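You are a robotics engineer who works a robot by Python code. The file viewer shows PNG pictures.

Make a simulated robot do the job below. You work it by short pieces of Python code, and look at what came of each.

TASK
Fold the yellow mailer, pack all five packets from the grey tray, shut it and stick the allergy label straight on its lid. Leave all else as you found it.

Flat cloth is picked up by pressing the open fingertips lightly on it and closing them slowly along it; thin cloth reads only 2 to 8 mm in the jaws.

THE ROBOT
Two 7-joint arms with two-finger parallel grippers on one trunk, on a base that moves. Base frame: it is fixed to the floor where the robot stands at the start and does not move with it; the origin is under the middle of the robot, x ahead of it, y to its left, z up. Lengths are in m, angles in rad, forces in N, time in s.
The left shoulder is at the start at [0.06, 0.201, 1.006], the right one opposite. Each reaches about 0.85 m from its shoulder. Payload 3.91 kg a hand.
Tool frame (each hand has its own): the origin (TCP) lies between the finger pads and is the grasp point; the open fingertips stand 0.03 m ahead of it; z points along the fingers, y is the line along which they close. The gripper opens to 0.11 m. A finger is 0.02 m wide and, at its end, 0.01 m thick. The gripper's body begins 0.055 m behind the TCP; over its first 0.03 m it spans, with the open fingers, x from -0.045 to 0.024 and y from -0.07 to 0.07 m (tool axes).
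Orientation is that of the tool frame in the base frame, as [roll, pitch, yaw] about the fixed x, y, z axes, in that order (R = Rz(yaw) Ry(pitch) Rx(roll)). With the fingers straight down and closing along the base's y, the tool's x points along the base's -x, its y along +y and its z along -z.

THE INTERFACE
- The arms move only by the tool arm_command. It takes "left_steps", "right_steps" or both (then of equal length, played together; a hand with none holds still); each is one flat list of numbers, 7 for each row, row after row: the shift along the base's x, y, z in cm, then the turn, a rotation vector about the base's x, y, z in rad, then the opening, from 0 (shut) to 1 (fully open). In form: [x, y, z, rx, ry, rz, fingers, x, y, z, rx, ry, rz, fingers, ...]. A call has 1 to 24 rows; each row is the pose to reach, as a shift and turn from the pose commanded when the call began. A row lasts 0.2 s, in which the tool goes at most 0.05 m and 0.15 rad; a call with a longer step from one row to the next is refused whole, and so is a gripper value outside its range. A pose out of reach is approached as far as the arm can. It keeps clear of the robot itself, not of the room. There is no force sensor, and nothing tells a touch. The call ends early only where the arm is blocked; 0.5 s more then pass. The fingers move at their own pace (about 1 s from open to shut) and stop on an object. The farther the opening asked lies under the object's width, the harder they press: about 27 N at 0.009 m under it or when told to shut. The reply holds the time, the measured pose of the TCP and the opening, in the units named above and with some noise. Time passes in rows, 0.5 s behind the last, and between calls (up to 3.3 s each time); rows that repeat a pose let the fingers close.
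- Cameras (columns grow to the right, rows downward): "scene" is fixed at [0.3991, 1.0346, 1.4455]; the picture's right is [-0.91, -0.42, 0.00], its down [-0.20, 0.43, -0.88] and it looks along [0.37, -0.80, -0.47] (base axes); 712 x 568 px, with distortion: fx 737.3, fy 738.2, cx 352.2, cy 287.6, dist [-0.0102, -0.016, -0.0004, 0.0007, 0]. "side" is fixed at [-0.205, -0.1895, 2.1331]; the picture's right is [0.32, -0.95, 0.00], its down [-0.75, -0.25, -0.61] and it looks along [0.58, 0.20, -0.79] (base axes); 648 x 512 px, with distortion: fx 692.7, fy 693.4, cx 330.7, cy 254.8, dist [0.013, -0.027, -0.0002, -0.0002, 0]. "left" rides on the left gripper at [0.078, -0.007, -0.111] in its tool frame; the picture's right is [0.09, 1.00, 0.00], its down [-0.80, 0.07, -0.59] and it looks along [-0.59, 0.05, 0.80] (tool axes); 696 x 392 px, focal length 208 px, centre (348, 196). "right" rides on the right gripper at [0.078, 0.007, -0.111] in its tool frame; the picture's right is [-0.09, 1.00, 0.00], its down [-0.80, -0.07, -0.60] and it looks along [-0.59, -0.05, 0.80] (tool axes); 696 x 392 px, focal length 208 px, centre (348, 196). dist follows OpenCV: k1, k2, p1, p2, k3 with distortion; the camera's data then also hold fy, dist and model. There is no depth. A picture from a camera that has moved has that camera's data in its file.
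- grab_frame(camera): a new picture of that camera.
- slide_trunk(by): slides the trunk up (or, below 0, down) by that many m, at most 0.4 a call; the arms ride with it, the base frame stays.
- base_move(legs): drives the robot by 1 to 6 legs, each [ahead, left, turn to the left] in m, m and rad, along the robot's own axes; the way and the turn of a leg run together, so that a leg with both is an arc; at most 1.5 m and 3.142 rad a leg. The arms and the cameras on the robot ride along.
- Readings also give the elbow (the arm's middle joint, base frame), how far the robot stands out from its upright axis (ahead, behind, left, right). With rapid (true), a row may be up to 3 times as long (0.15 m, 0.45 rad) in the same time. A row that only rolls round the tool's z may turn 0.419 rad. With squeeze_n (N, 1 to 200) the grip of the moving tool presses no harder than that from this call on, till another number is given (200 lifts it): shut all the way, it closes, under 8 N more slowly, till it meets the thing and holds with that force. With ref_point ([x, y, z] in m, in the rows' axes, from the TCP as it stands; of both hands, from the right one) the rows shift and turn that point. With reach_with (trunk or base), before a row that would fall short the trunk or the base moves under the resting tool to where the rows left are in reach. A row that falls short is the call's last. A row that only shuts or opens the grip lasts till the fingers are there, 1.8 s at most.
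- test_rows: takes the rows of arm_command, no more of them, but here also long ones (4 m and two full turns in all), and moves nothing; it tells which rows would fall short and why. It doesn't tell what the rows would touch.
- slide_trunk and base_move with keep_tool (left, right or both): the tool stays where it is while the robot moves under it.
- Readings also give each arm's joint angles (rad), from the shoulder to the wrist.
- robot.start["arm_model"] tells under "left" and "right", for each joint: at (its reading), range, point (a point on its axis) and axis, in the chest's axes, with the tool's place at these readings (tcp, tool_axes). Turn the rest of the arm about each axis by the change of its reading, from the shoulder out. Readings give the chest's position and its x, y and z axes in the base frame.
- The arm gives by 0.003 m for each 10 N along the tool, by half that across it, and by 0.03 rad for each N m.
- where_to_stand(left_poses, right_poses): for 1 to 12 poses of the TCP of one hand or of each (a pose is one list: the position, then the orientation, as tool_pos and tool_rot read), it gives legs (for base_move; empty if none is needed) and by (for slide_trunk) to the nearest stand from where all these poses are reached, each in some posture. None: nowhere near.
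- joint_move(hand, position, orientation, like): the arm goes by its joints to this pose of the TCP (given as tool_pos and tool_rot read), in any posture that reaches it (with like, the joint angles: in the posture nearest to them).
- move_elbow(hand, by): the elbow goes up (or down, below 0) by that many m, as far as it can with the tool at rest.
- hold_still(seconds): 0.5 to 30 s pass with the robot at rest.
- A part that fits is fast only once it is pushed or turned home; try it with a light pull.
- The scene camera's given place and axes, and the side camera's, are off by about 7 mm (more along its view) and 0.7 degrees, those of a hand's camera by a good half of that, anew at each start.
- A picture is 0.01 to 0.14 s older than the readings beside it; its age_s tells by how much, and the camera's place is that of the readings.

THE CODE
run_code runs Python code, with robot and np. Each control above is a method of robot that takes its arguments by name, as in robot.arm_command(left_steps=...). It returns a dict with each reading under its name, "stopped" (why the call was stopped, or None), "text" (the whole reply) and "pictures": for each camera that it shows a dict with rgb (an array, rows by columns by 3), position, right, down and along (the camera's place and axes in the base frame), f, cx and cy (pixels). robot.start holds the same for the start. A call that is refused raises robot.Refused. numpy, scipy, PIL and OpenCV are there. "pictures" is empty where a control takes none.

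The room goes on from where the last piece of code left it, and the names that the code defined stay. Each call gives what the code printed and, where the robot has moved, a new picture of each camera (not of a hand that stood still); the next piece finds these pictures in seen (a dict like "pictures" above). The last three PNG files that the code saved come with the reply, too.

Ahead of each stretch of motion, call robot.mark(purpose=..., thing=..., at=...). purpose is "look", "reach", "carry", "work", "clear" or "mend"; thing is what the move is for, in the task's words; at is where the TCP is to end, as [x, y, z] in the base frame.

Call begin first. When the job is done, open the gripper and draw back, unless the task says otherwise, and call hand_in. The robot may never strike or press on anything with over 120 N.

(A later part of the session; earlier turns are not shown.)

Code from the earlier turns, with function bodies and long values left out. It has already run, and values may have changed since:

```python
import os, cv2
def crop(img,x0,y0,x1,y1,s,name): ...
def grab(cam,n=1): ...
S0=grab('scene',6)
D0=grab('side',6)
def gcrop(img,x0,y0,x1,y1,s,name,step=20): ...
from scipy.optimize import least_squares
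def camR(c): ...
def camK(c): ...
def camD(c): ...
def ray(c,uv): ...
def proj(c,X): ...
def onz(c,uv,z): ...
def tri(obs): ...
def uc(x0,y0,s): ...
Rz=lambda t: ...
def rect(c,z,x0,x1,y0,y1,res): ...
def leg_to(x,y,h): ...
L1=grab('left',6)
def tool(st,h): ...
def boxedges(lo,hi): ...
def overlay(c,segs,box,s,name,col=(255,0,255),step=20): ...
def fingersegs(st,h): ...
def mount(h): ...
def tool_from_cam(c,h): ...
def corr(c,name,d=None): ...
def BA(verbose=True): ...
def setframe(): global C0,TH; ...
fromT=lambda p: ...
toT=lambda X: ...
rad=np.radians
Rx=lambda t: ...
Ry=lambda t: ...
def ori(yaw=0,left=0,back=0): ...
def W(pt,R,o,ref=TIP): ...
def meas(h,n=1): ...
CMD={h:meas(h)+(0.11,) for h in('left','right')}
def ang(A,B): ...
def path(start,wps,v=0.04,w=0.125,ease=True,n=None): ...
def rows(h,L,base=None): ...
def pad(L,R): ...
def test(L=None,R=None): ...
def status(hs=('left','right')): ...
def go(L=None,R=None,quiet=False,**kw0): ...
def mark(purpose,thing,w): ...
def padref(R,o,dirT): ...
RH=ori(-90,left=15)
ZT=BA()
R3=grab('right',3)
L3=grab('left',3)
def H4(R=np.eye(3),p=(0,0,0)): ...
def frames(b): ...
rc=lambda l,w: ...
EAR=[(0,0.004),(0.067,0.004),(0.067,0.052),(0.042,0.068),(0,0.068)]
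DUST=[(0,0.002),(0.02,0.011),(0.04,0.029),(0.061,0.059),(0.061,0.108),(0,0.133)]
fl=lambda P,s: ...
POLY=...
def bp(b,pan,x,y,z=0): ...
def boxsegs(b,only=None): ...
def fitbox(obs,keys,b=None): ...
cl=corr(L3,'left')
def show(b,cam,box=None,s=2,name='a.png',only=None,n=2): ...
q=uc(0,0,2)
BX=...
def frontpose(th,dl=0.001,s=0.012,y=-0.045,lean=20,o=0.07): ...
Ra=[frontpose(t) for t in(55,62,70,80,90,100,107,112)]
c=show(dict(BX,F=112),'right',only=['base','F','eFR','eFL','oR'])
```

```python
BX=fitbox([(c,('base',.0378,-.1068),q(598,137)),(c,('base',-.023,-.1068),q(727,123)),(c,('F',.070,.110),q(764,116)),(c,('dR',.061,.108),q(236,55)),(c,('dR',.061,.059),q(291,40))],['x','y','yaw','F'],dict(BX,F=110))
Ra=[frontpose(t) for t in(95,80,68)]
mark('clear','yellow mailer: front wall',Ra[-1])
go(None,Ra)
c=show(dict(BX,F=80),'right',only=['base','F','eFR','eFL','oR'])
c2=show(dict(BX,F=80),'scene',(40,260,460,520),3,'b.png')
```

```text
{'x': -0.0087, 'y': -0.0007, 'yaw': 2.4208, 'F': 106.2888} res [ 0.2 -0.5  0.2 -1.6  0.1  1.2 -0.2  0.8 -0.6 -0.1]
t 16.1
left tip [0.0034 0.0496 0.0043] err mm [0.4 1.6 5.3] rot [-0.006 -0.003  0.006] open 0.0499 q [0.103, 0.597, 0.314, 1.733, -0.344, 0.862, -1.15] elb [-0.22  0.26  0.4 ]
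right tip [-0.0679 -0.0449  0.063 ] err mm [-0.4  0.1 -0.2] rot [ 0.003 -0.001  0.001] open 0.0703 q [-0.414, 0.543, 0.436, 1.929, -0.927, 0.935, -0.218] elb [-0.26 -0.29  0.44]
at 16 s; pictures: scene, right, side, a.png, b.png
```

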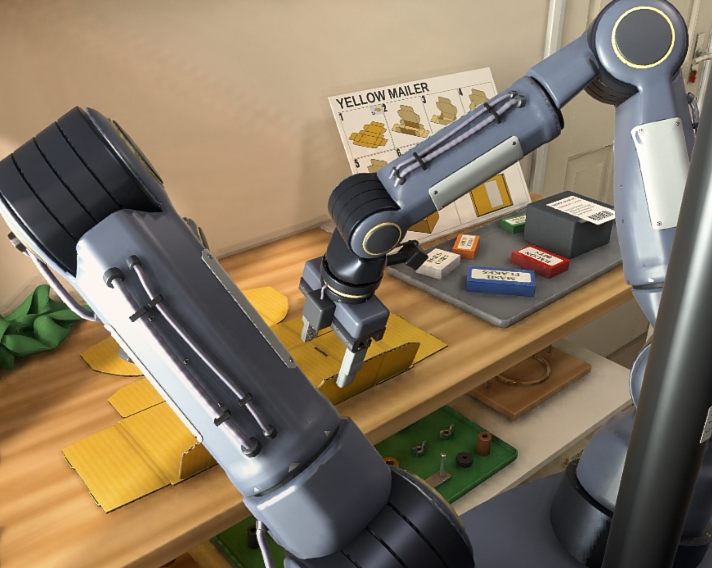

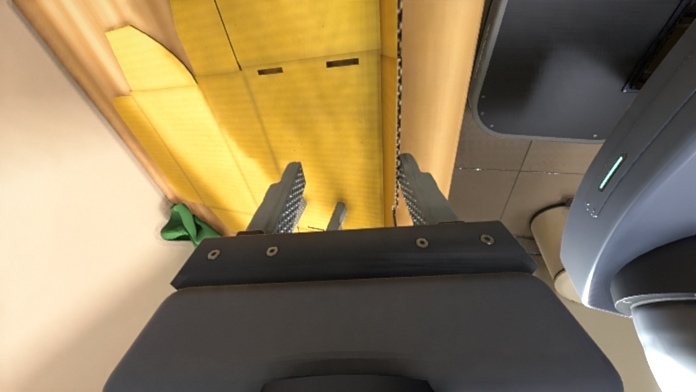

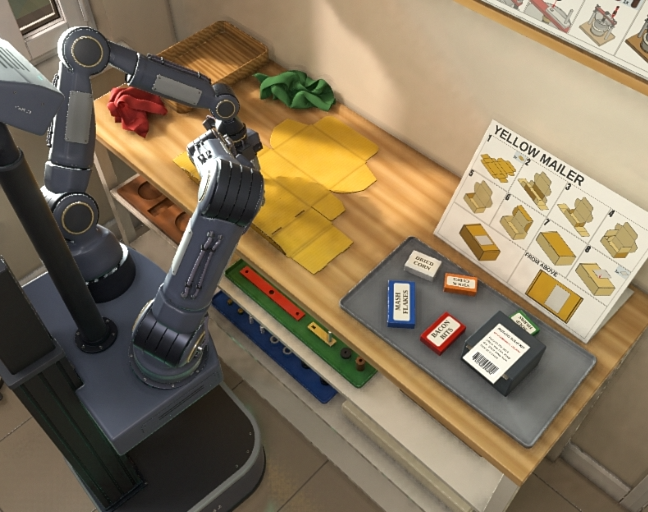

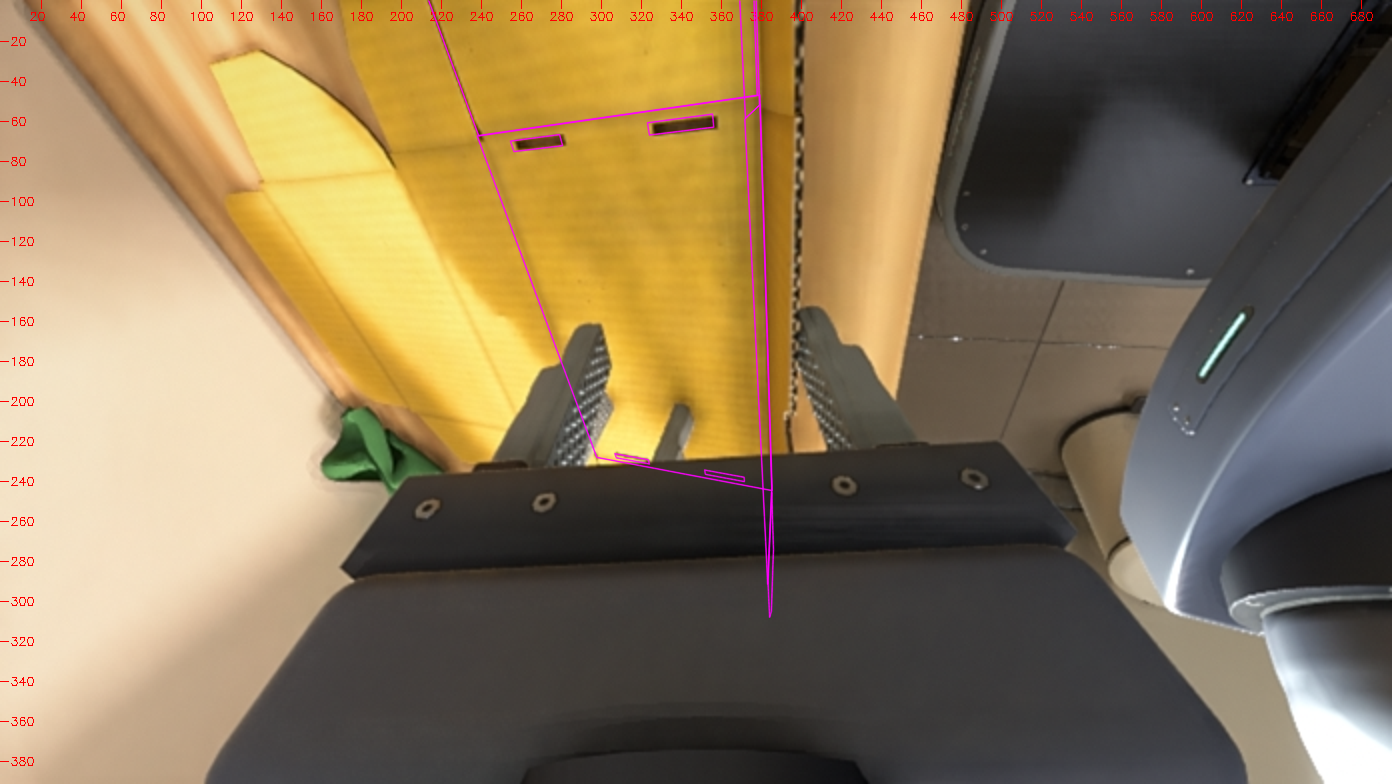

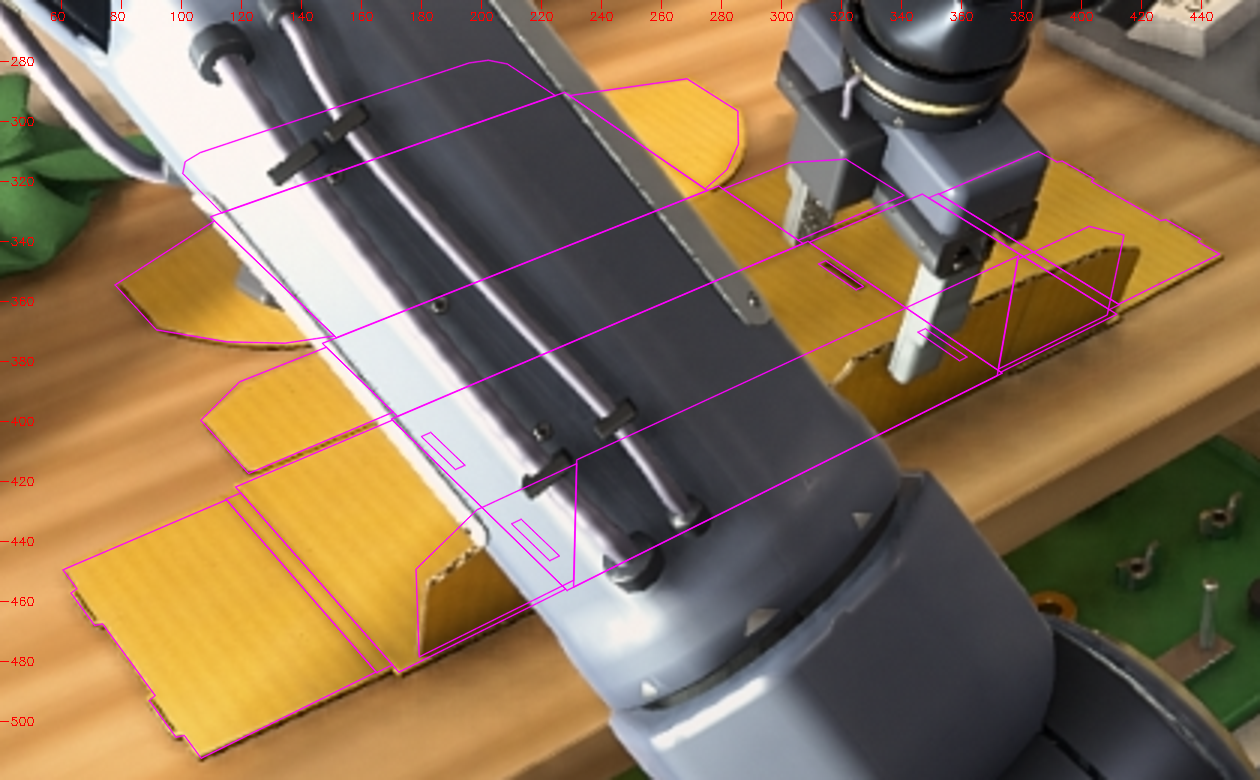

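```python
def fitedge(c,pan,pts2,a,b_,key,b=None,rng=(0,200)):
    "angle of hinge key such that the panel's edge a-b passes through the pixels"
    b=dict(b or BX);best=[]
    for t in np.arange(rng[0],rng[1],0.5):
        b[key]=t;A=fromT(bp(b,pan,*a));B=fromT(bp(b,pan,*b_));e=0
        for uv in pts2:
            o,d=ray(c,uv);n=np.cross(d,B-A);e+=(n@(A-o)/np.linalg.norm(n))**2
        best.append((e,t))
    return min(best)[1]
print(fitedge(c,'F',[q(797,120),q(792,380)],(.07,-.1),(.07,.1),'F',rng=(30,120)))
Ra=[frontpose(55,dl=-0.002)]
go(None,Ra)
c=show(dict(BX,F=62),'right',(280,0,480,240),4,only=['base','F','eFR','eFL','oR'])
```

```text
69.5
t 16.7
left tip [0.0031 0.0497 0.0044] err mm [0.1 1.7 5.4] rot [-0.006 -0.003  0.005] open 0.05 q [0.103, 0.597, 0.314, 1.733, -0.344, 0.864, -1.152] elb [-0.22  0.26  0.4 ]
right tip [-0.0834 -0.0445  0.0594] err mm [-0.6  0.5  1.2] rot [0.002 0.001 0.001] open 0.0702 q [-0.435, 0.527, 0.435, 1.981, -0.935, 0.92, -0.168] elb [-0.26 -0.29  0.44]
at 17 s; pictures: scene, right, side, a.png
```

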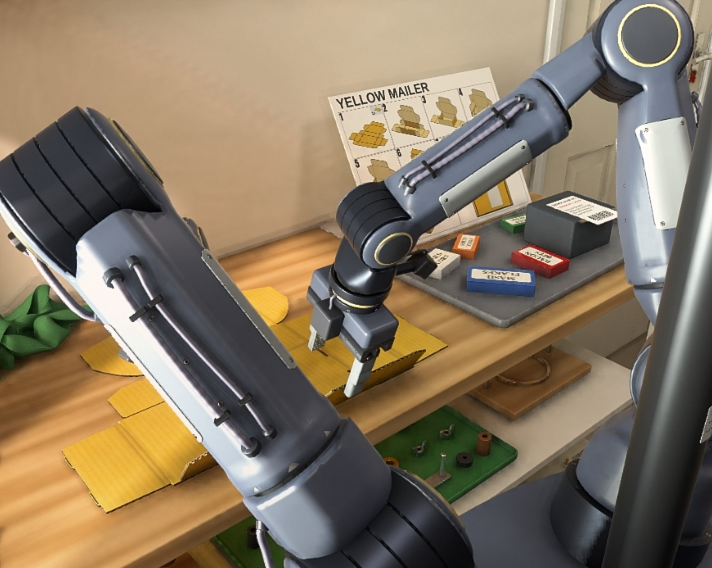

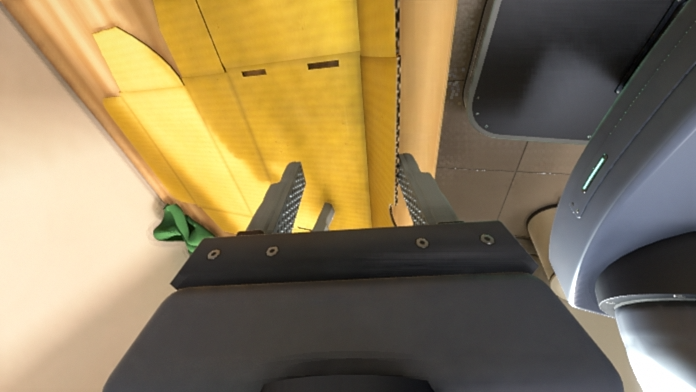

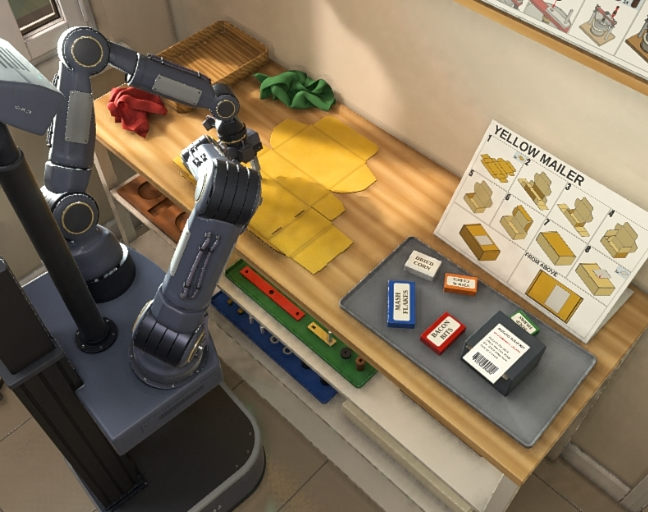

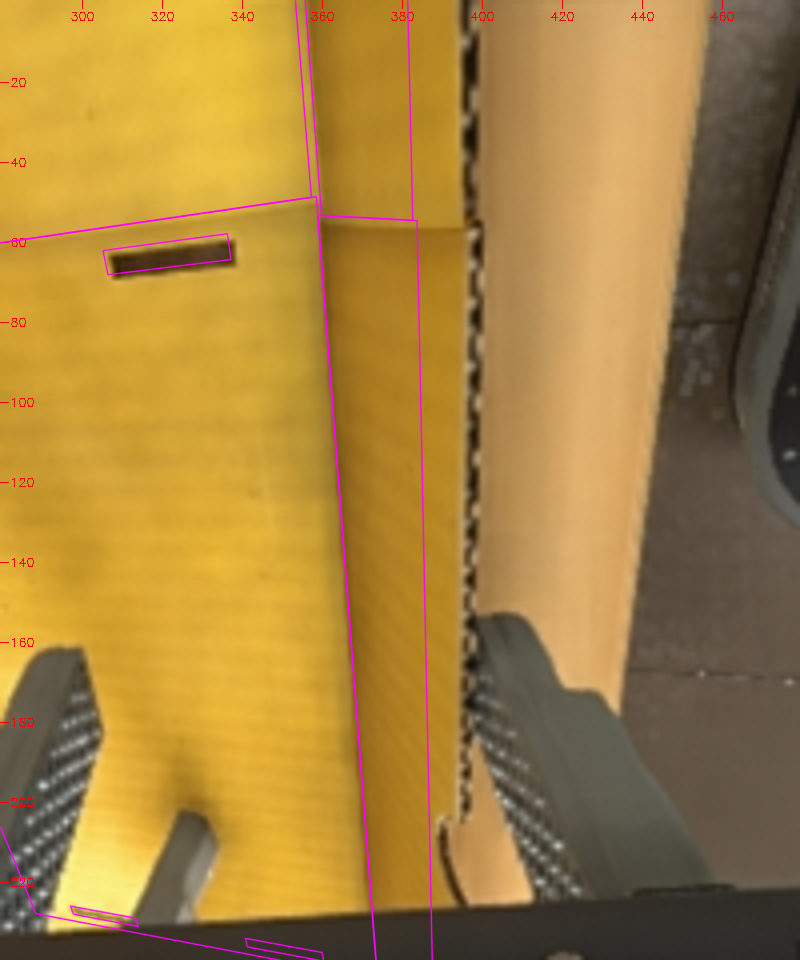

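```python
Ra=[frontpose(45,dl=-0.005),frontpose(36,dl=-0.007)]
go(None,Ra)
c=show(dict(BX,F=45),'right',(280,0,480,240),4,only=['base','F','eFR','eFL','oR'])
```

```text
t 17.6
left tip [0.003  0.0497 0.0043] err mm [-0.   1.7  5.3] rot [-0.006 -0.002  0.005] open 0.05 q [0.103, 0.597, 0.314, 1.733, -0.342, 0.864, -1.15] elb [-0.22  0.26  0.4 ]
right tip [-0.1043 -0.0476  0.0454] err mm [-0.7 -2.6  0.8] rot [ 0.003 -0.     0.002] open 0.0701 q [-0.445, 0.525, 0.45, 2.053, -0.974, 0.894, -0.079] elb [-0.27 -0.29  0.45]
at 18 s; pictures: scene, right, side, a.png
```

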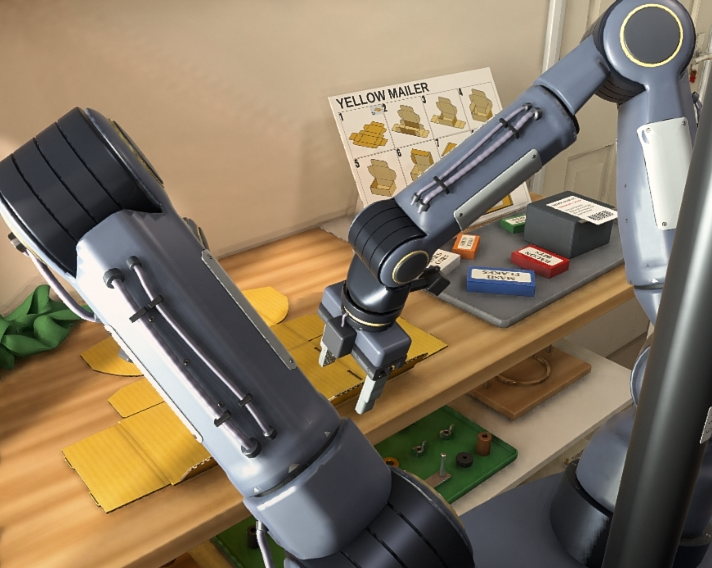

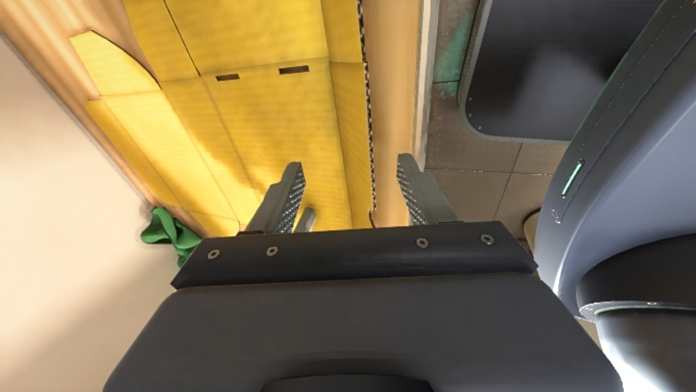

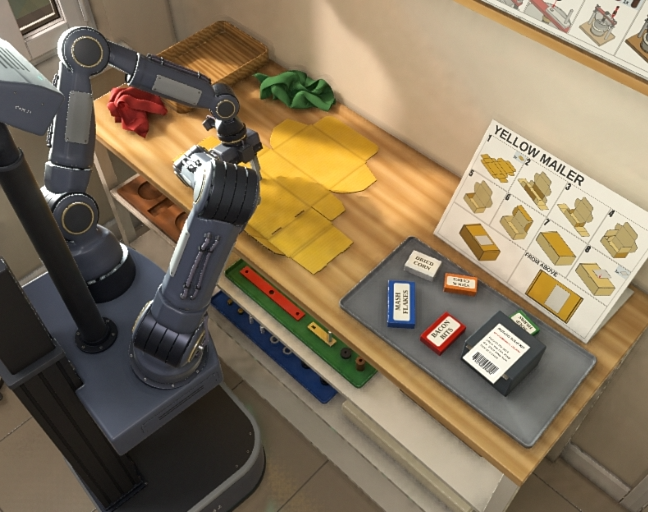

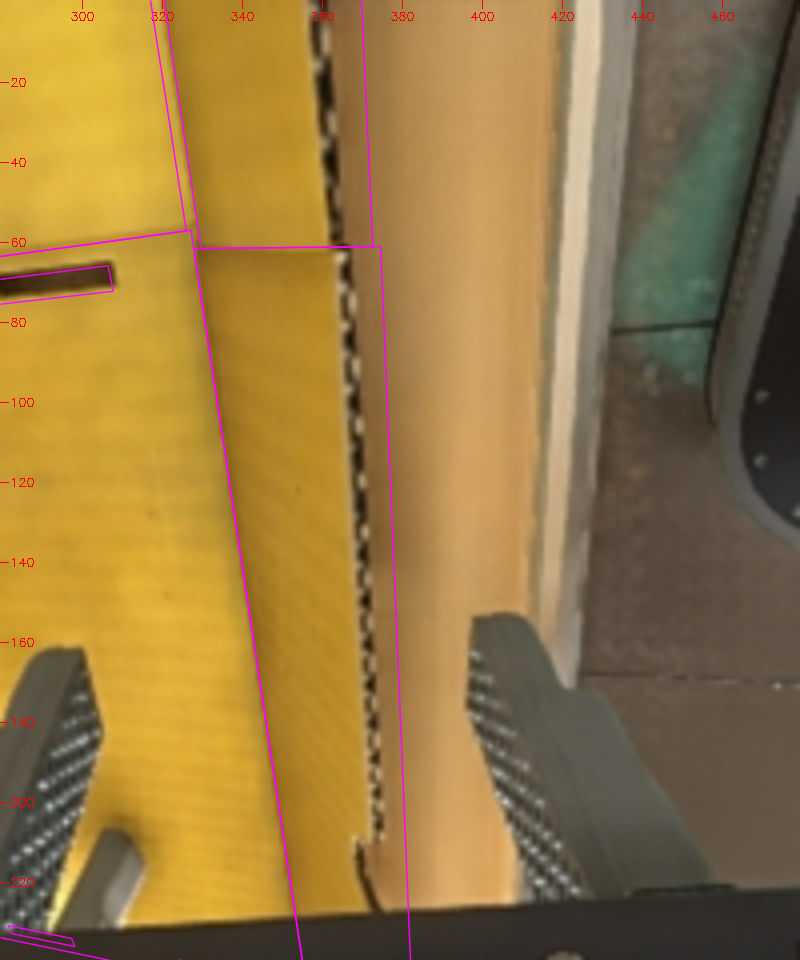

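```python
q=uc(280,0,4)
print(fitedge(c,'F',[q(334,270),q(372,820)],(.07,-.1),(.07,.1),'F',rng=(20,120)))
c2=show(dict(BX,F=52),'scene',(140,320,460,510),4,'b.png',only=['F','eFR','eFL'])
c3=show(dict(BX,F=52),'left',(0,0,400,300),3,'a.png',only=['base','F','eFR','eFL'])
```

```text
50.5
at 18 s; pictures: b.png, a.png
```

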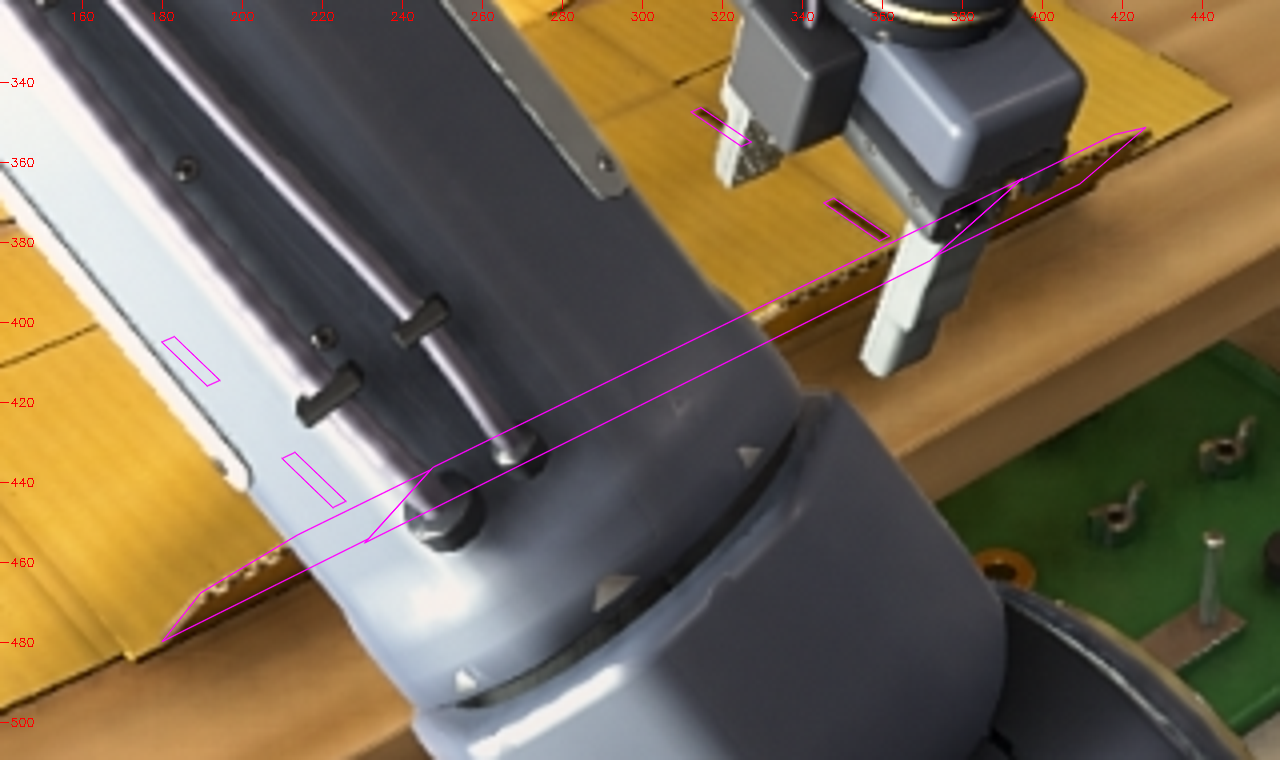

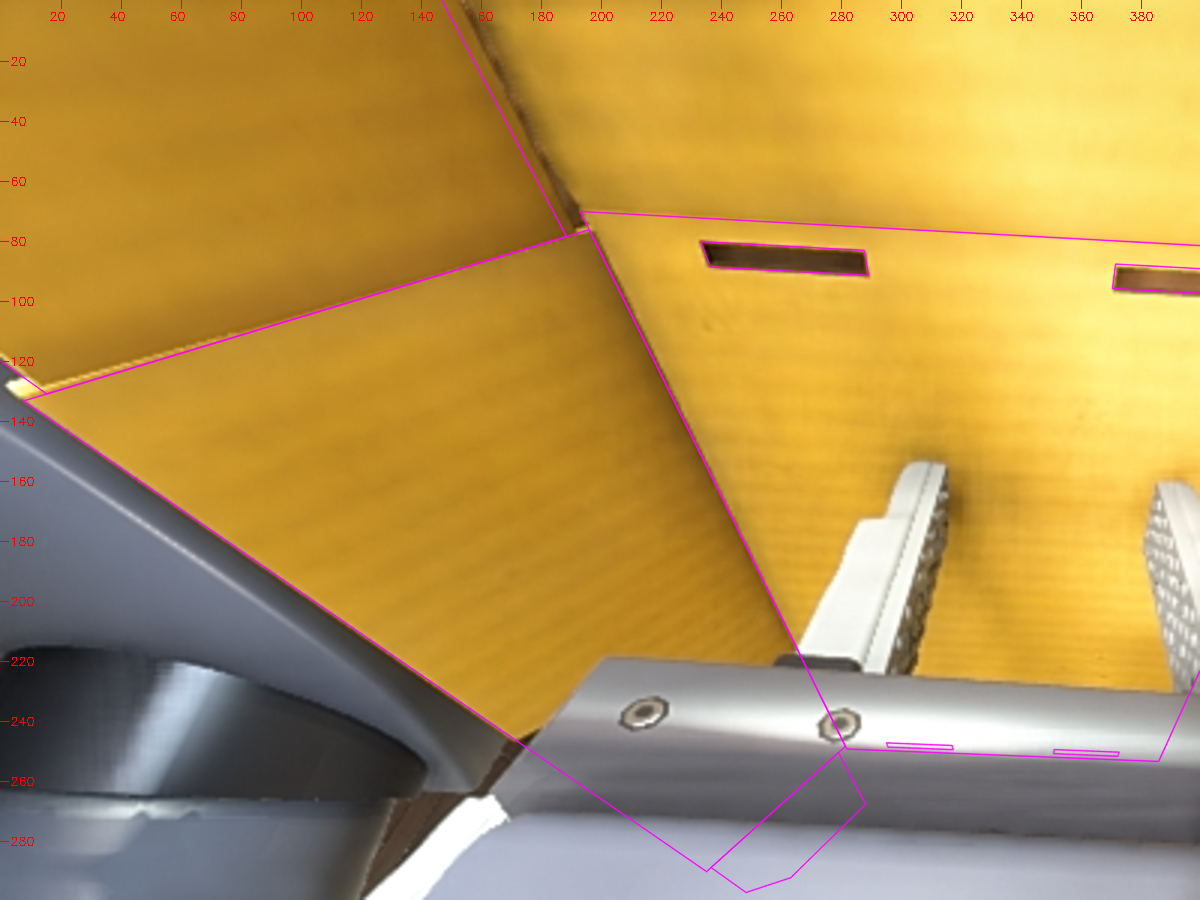

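```python
La=[W((0.003,0.048,0.007),RH,0.05),W((0.016,0.047,0.009),RH,0.045),W((0.027,0.046,0.006),RH,0.04),W((0.027,0.046,0.000),RH,0.04),W((0.027,0.046,-0.004),RH,0.04)]
def frontpose(th,dl=0.001,s=0.012,y=-0.045,lean=20,o=0.07):
    R=ori(90,back=lean);tipref=padref(R,o,(1,0,0));hx=bp(BX,'base',-0.072,y)[0];H=0.0695-dl;t=rad(th)
    if th<=90-lean: return W((hx-H*np.cos(t),y,H*np.sin(t)-0.001),R,o,tipref-[0,0,s])
    r=H-s;return W((hx-r*np.cos(t)-0.0025*np.sin(t),y,r*np.sin(t)-0.0025*np.cos(t)),R,o,tipref)
Ra=[frontpose(38,dl=-0.006),frontpose(41,dl=-0.005),frontpose(44,dl=-0.004),frontpose(47,dl=-0.003),frontpose(50,dl=-0.002)]+[frontpose(t) for t in(58,70,85,100,115,128,140,148,152)]
test(La,Ra)
mark('work','yellow mailer: crease the front wall',Ra[-1])
go(La,Ra)
c=show(dict(BX,F=150),'right',only=['base','F','eFR','eFL','oR'])
c2=show(dict(BX,F=150),'scene',(140,290,460,510),4,'b.png',only=['F','eFR','eFL'])
```

```text
every row is in reach
t 20.9
left tip [0.0247 0.0452 0.0034] err mm [-2.3 -0.8  7.4] rot [-0.006  0.001  0.007] open 0.0413 q [0.093, 0.654, 0.309, 1.635, -0.346, 0.908, -1.161] elb [-0.2   0.25  0.39]
right tip [ 0.0001 -0.0449  0.0435] err mm [-2.8  0.1  2.8] rot [0.008 0.017 0.005] open 0.0706 q [-0.335, 0.693, 0.408, 1.731, -0.951, 0.934, -0.361] elb [-0.22 -0.28  0.41]
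at 22 s; pictures: scene, right, left, side, a.png, b.png
```

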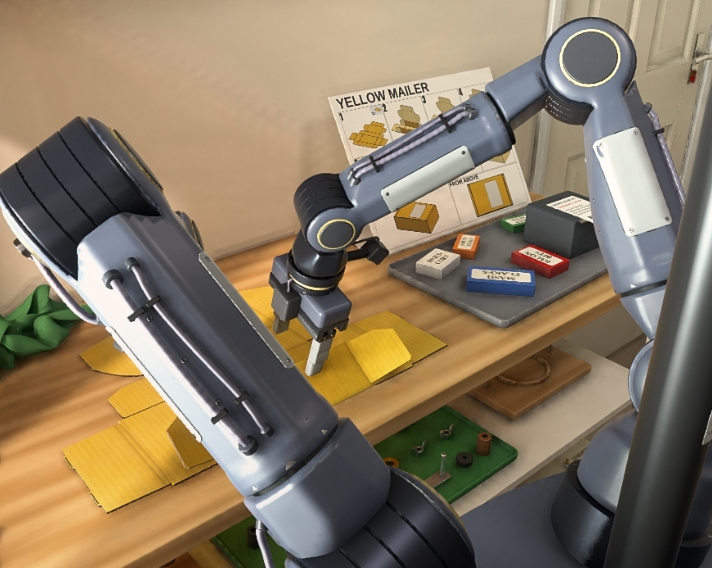

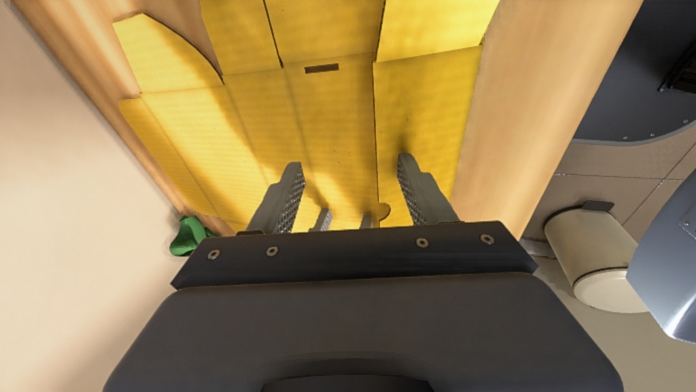

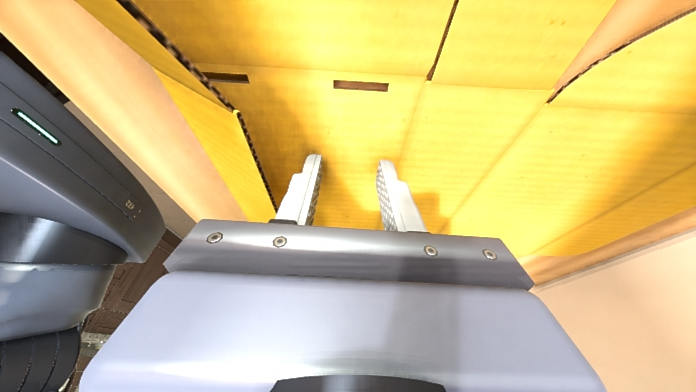

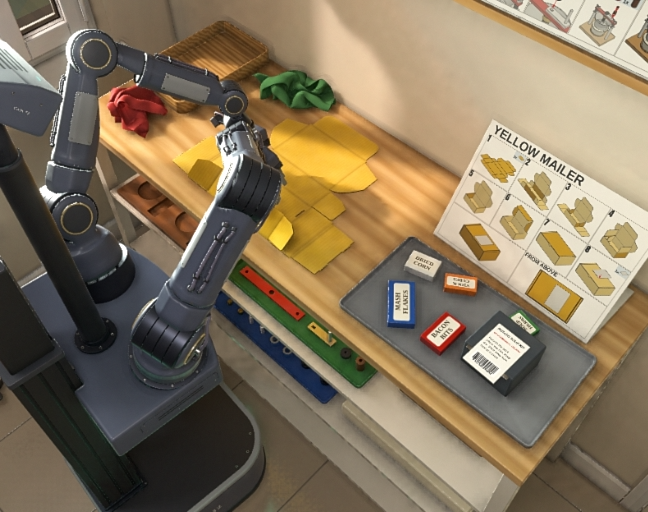

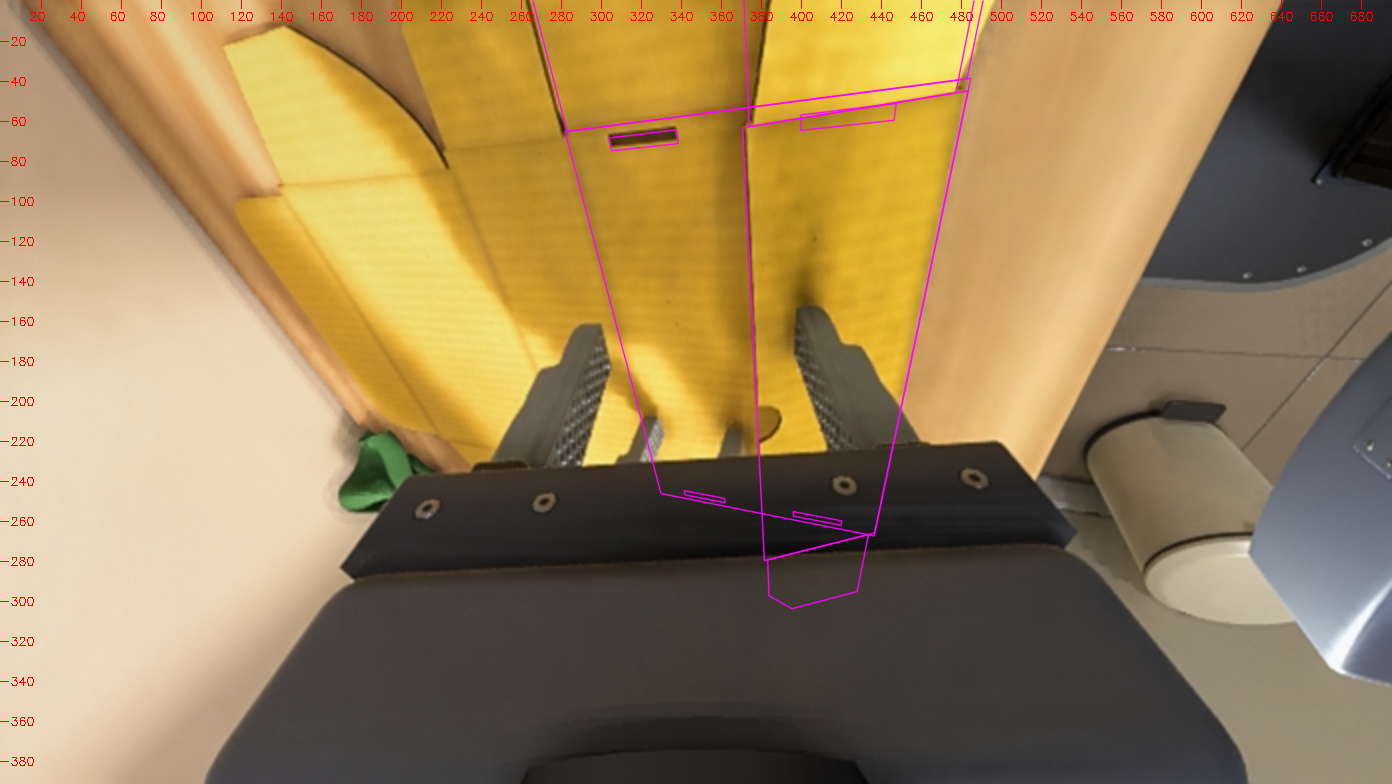

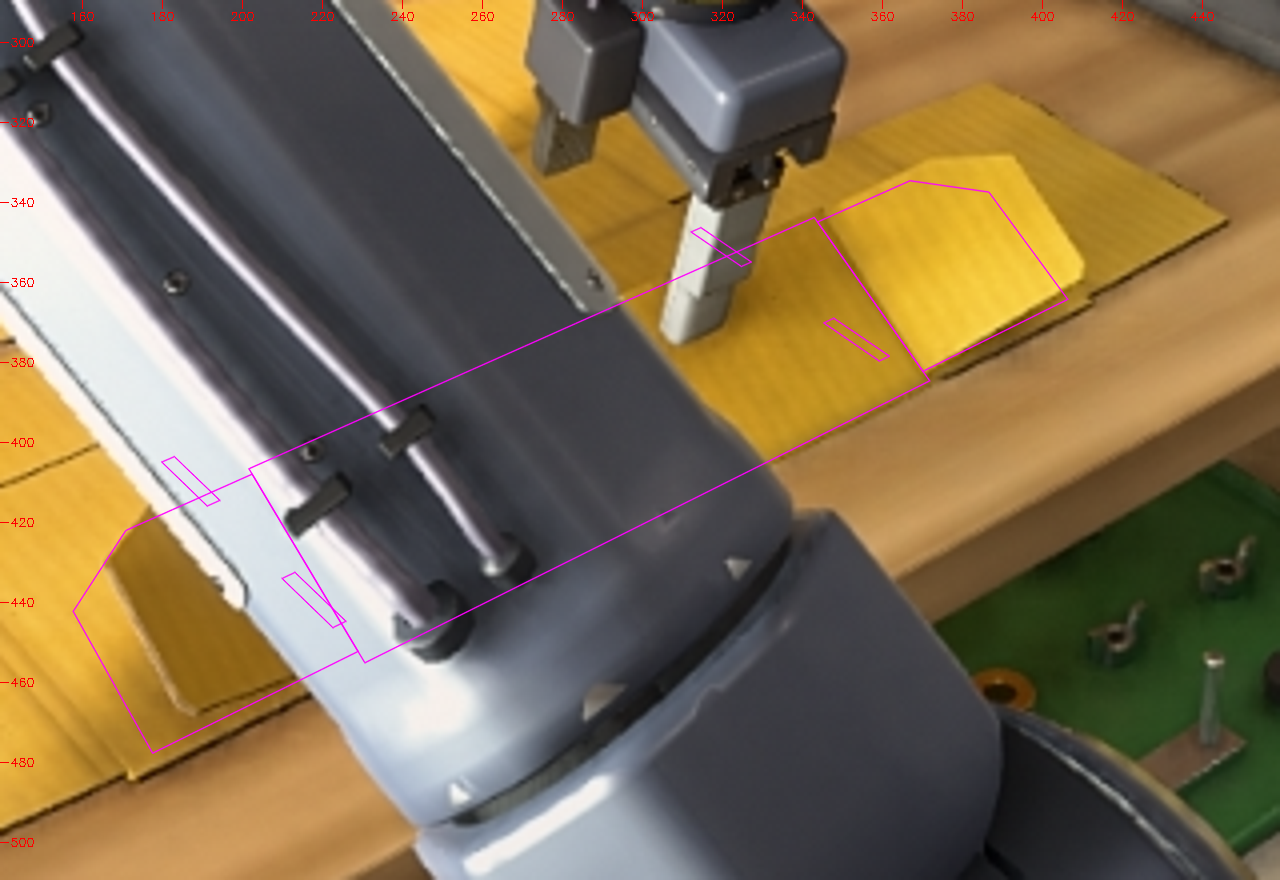

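```python
q=uc(0,0,2)
print(fitedge(c,'F',[q(748,140),q(757,400)],(.07,-.1),(.07,.1),'F',rng=(100,180)))
Ra=[frontpose(t) for t in(140,120,100,82,68)]
mark('clear','yellow mailer: front wall',Ra[-1])
go(None,Ra)
c=show(dict(BX,F=90),'right',only=['base','F','eFR','eFL','oR'])
c2=show(dict(BX,F=90),'scene',(140,290,460,510),4,'b.png',only=['F','eFR','eFL'])
```

```text
147.5
t 23.3
left tip [0.025  0.0452 0.0034] err mm [-2.  -0.8  7.4] rot [-0.006  0.003  0.008] open 0.0409 q [0.093, 0.653, 0.309, 1.637, -0.346, 0.908, -1.161] elb [-0.2   0.25  0.39]
right tip [-0.0693 -0.0446  0.0639] err mm [-1.8  0.4  0.7] rot [0.004 0.    0.   ] open 0.0699 q [-0.414, 0.543, 0.436, 1.93, -0.927, 0.935, -0.216] elb [-0.26 -0.29  0.44]
at 23 s; pictures: scene, right, side, a.png, b.png
```

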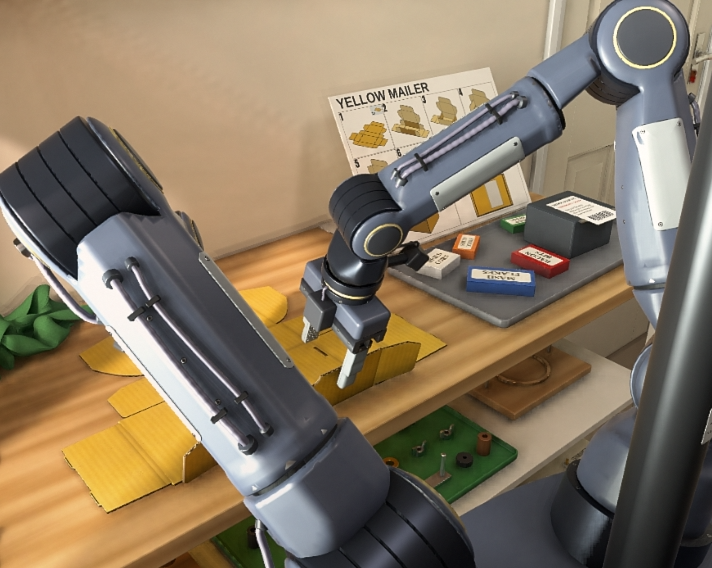

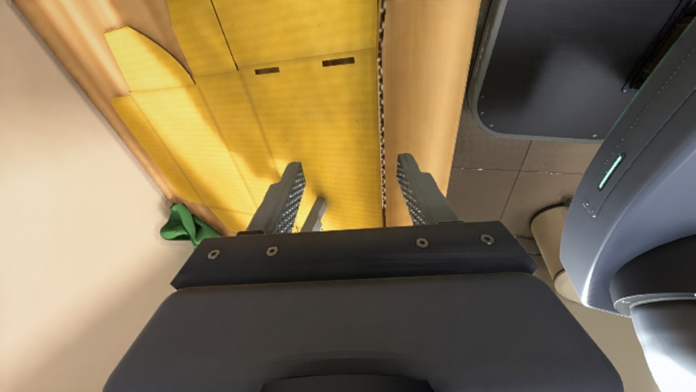

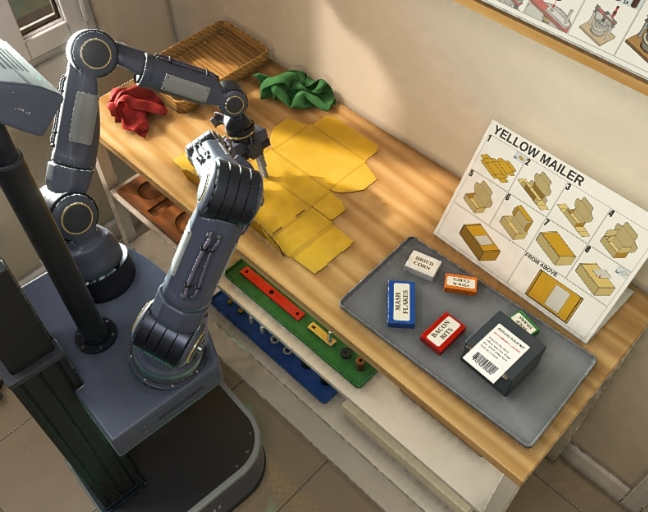

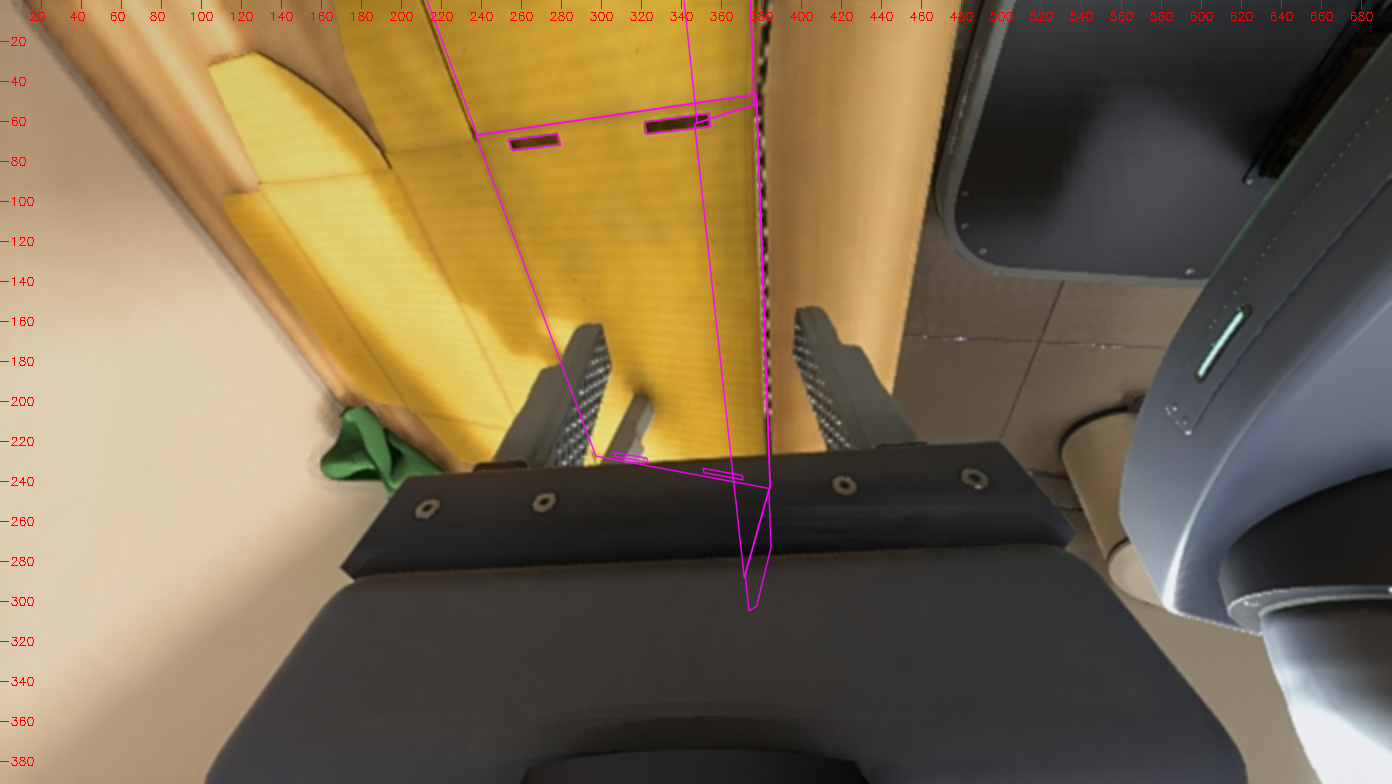

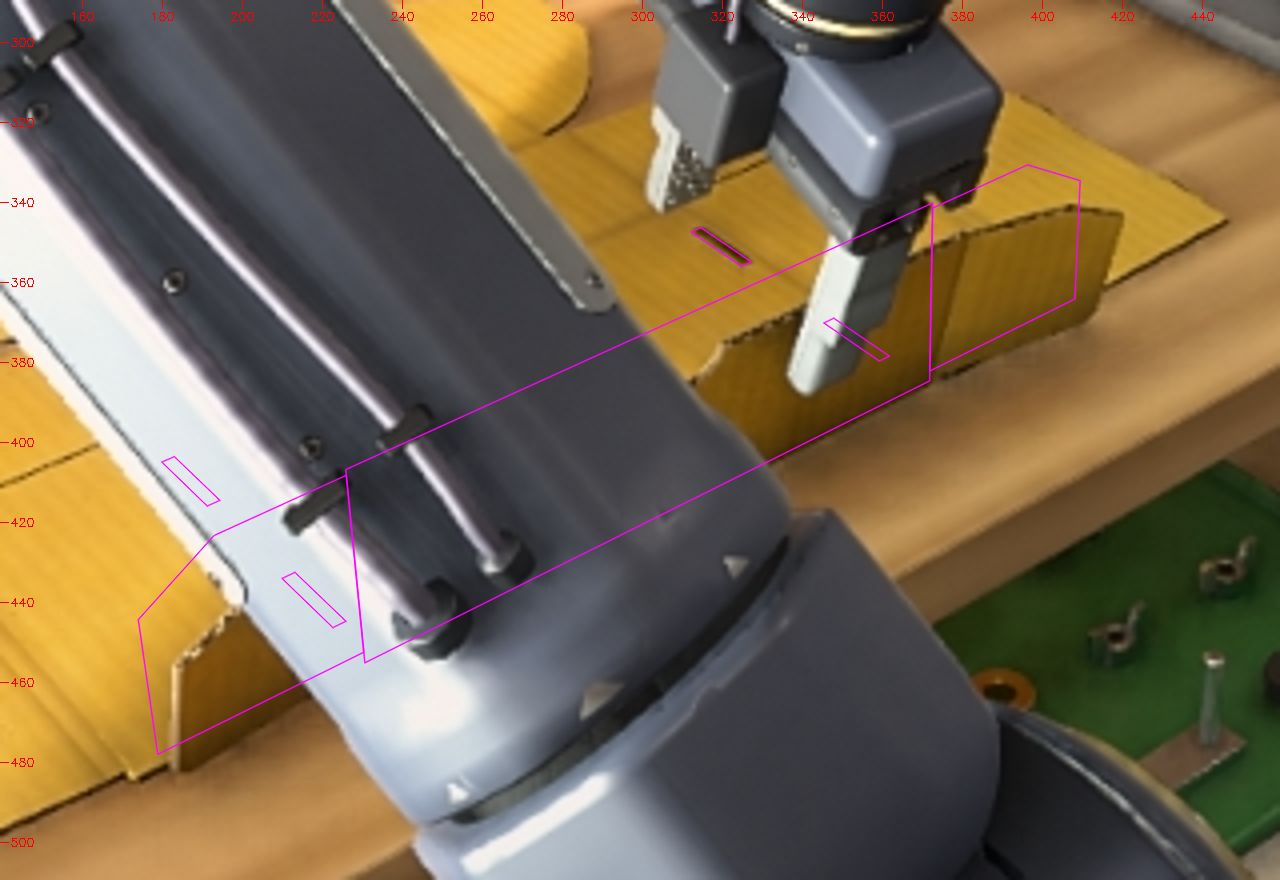

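```python
print(fitedge(c,'F',[q(757,140),q(762,400)],(.07,-.1),(.07,.1),'F',rng=(50,120)))
BX.update(F=77,eFL=-6,eFR=-5)
from matplotlib.path import Path as MPath
def panel_pts(k,res=0.004):
    Pl=np.array(POLY[k]);lo=Pl.min(0);hi=Pl.max(0)
    G=np.stack(np.meshgrid(np.arange(lo[0],hi[0],res),np.arange(lo[1],hi[1],res)),-1).reshape(-1,2)
    G=G[MPath(Pl).contains_points(G)]
    E=np.concatenate([np.linspace(a,b,max(2,int(np.linalg.norm(b-a)/0.002))) for a,b in zip(Pl,np.roll(Pl,-1,0))])
    G=np.r_[G,E];return np.c_[G,np.full(len(G),-0.0012),np.ones(len(G))]
PP={k:panel_pts(k) for k in POLY}
def handboxes(o):
    h=o/2;B={}
    for n,s in(('f+',1),('f-',-1)):
        y=lambda a,b:sorted((s*a,s*b))
        B[n+'tip']=((-.01,.01),y(h,h+.01),(.005,.03));B[n]=((-.01,.01),y(h,h+.014),(-.045,.005));B[n+'car']=((-.012,.012),y(h-.001,h+.016),(-.055,-.045))
    B['body']=((-.024,.024),(-.063,.063),(-.098,-.055));B['motor']=((-.045,-.024),(-.02,.02),(-.098,-.058))
    B['wrist']=((-.036,.036),(-.036,.036),(-.16,-.098));B['joint']=((-.05,.05),(-.05,.05),(-.255,-.16))
    B['cam']=((.068,.11),(-.022,.022),(-.145,-.10));B['arm']=((.03,.09),(-.008,.008),(-.135,-.115))
    return {k:np.array(v) for k,v in B.items()}
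def sdf(Q,bx):
    d=np.abs(Q-bx.mean(1))-(bx[:,1]-bx[:,0])/2
    return np.linalg.norm(np.maximum(d,0),axis=1)+np.minimum(d.max(1),0)
def corners(bx): return np.array([[x,y,z] for x in bx[0] for y in bx[1] for z in bx[2]])
def tedge(y): return -0.147-0.043*y
def clear(w,b,thr=0.006,skip=()):
    p,R,o=w;f=frames(b);HB=handboxes(o);out=[]
    for k in POLY:
        if k in skip: continue
        Q=((PP[k]@f[k].T)[:,:3]-p)@R
        d={n:sdf(Q,bx).min()-0.0012 for n,bx in HB.items()};
        for n in d:
            if d[n]<thr and (n==min(d,key=d.get) or n[0]!='f'): out.append('%s/%s %.1f'%(k,n,d[n]*1e3))
    for n,bx in HB.items():
        Q=corners(bx)@R.T+p;d=np.maximum(Q[:,2]+0.0024,tedge(Q[:,1])-Q[:,0]).min()
        if d<thr: out.append('table/%s %.1f'%(n,d*1e3))
    return out
def handhand(a,b):
    best=(9,'')
    for n,bx in handboxes(a[2]).items():
        G=np.stack(np.meshgrid(*[np.linspace(l,h,5) for l,h in bx]),-1).reshape(-1,3)
        Q=(G@a[1].T+a[0]-b[0])@b[1]
        for m,by in handboxes(b[2]).items(): best=min(best,(round(float(sdf(Q,by).min()),3),n+'/'+m))
    return best
# heights of the neighbours
S=corr(S0,'scene');D=corr(D0,'side');Lc=corr(L1,'left')
gcrop(D0['rgb'],90,10,350,150,5,'a.png');gcrop(L1['rgb'],300,100,480,240,6,'b.png')
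RL=Rz(rad(-22))@ori(-90,left=60)
Lwait=W((0.085,0.215,0.045),RL,0.0)
La=path(CMD['left'],[W((0.035,0.07,0.03),ori(-90,left=22),0.03),Lwait])
test(La+path(Lwait,[W((0.05,0.19,0.014),RL,0),W((0.022,0.095,0.014),RL,0)]))
for w in La: print(clear(w,BX))
```

```text
77.5
Traceback (most recent call last):
  File "code24", line 4, in <module>
    from matplotlib.path import Path as MPath
ModuleNotFoundError: No module named 'matplotlib'
at 23 s; pictures: none, as the robot has not moved
```

```python
def panel_pts(k,res=0.004):
    Pl=np.array(POLY[k]);lo=Pl.min(0);hi=Pl.max(0)
    G=np.stack(np.meshgrid(np.arange(lo[0],hi[0],res),np.arange(lo[1],hi[1],res)),-1).reshape(-1,2)
    G=G[[cv2.pointPolygonTest(np.float32(Pl*1000),(float(g[0]*1000),float(g[1]*1000)),False)>=0 for g in G]]
    E=np.concatenate([np.linspace(a,b,max(2,int(np.linalg.norm(b-a)/0.002))) for a,b in zip(Pl,np.roll(Pl,-1,0))])
    G=np.r_[G,E];return np.c_[G,np.full(len(G),-0.0012),np.ones(len(G))]
PP={k:panel_pts(k) for k in POLY}
def handboxes(o):
    h=o/2;B={}
    for n,s in(('f+',1),('f-',-1)):
        y=lambda a,b:sorted((s*a,s*b))
        B[n+'tip']=((-.01,.01),y(h,h+.01),(.005,.03));B[n]=((-.01,.01),y(h,h+.014),(-.045,.005));B[n+'car']=((-.012,.012),y(h-.001,h+.016),(-.055,-.045))
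    B['body']=((-.024,.024),(-.063,.063),(-.098,-.055));B['motor']=((-.045,-.024),(-.02,.02),(-.098,-.058))
    B['wrist']=((-.036,.036),(-.036,.036),(-.16,-.098));B['joint']=((-.05,.05),(-.05,.05),(-.255,-.16))
    B['cam']=((.068,.11),(-.022,.022),(-.145,-.10));B['arm']=((.03,.09),(-.008,.008),(-.135,-.115))
    return {k:np.array(v) for k,v in B.items()}
def sdf(Q,bx):
    d=np.abs(Q-bx.mean(1))-(bx[:,1]-bx[:,0])/2
    return np.linalg.norm(np.maximum(d,0),axis=1)+np.minimum(d.max(1),0)
def corners(bx): return np.array([[x,y,z] for x in bx[0] for y in bx[1] for z in bx[2]])
def tedge(y): return -0.147-0.043*y
def clear(w,b,thr=0.006,skip=()):
    p,R,o=w;f=frames(b);HB=handboxes(o);out=[]
    for k in POLY:
        if k in skip: continue
        Q=((PP[k]@f[k].T)[:,:3]-p)@R
        d={n:sdf(Q,bx).min()-0.0012 for n,bx in HB.items()};
        for n in d:
            if d[n]<thr and (n==min(d,key=d.get) or n[0]!='f'): out.append('%s/%s %.1f'%(k,n,d[n]*1e3))
    for n,bx in HB.items():
        Q=corners(bx)@R.T+p;d=np.maximum(Q[:,2]+0.0024,tedge(Q[:,1])-Q[:,0]).min()
        if d<thr: out.append('table/%s %.1f'%(n,d*1e3))
    return out
def handhand(a,b):
    best=(9,'')
    for n,bx in handboxes(a[2]).items():
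        G=np.stack(np.meshgrid(*[np.linspace(l,h,5) for l,h in bx]),-1).reshape(-1,3)
        Q=(G@a[1].T+a[0]-b[0])@b[1]
        for m,by in handboxes(b[2]).items(): best=min(best,(round(float(sdf(Q,by).min()),3),n+'/'+m))
    return best
S=corr(S0,'scene');D=corr(D0,'side');Lc=corr(L1,'left')
gcrop(D0['rgb'],90,10,350,150,5,'a.png');gcrop(L1['rgb'],300,100,480,240,6,'b.png')
RL=Rz(rad(-22))@ori(-90,left=60)
Lwait=W((0.085,0.215,0.045),RL,0.0)
La=path(CMD['left'],[W((0.035,0.07,0.03),ori(-90,left=22),0.03),Lwait])
test(La+path(Lwait,[W((0.05,0.19,0.014),RL,0),W((0.022,0.095,0.014),RL,0)]))
for w in La: print(clear(w,BX))
```

```text
every row is in reach
[]
[]
[]
[]
[]
[]
[]
[]
[]
at 23 s; pictures: scene, side, a.png, b.png
```

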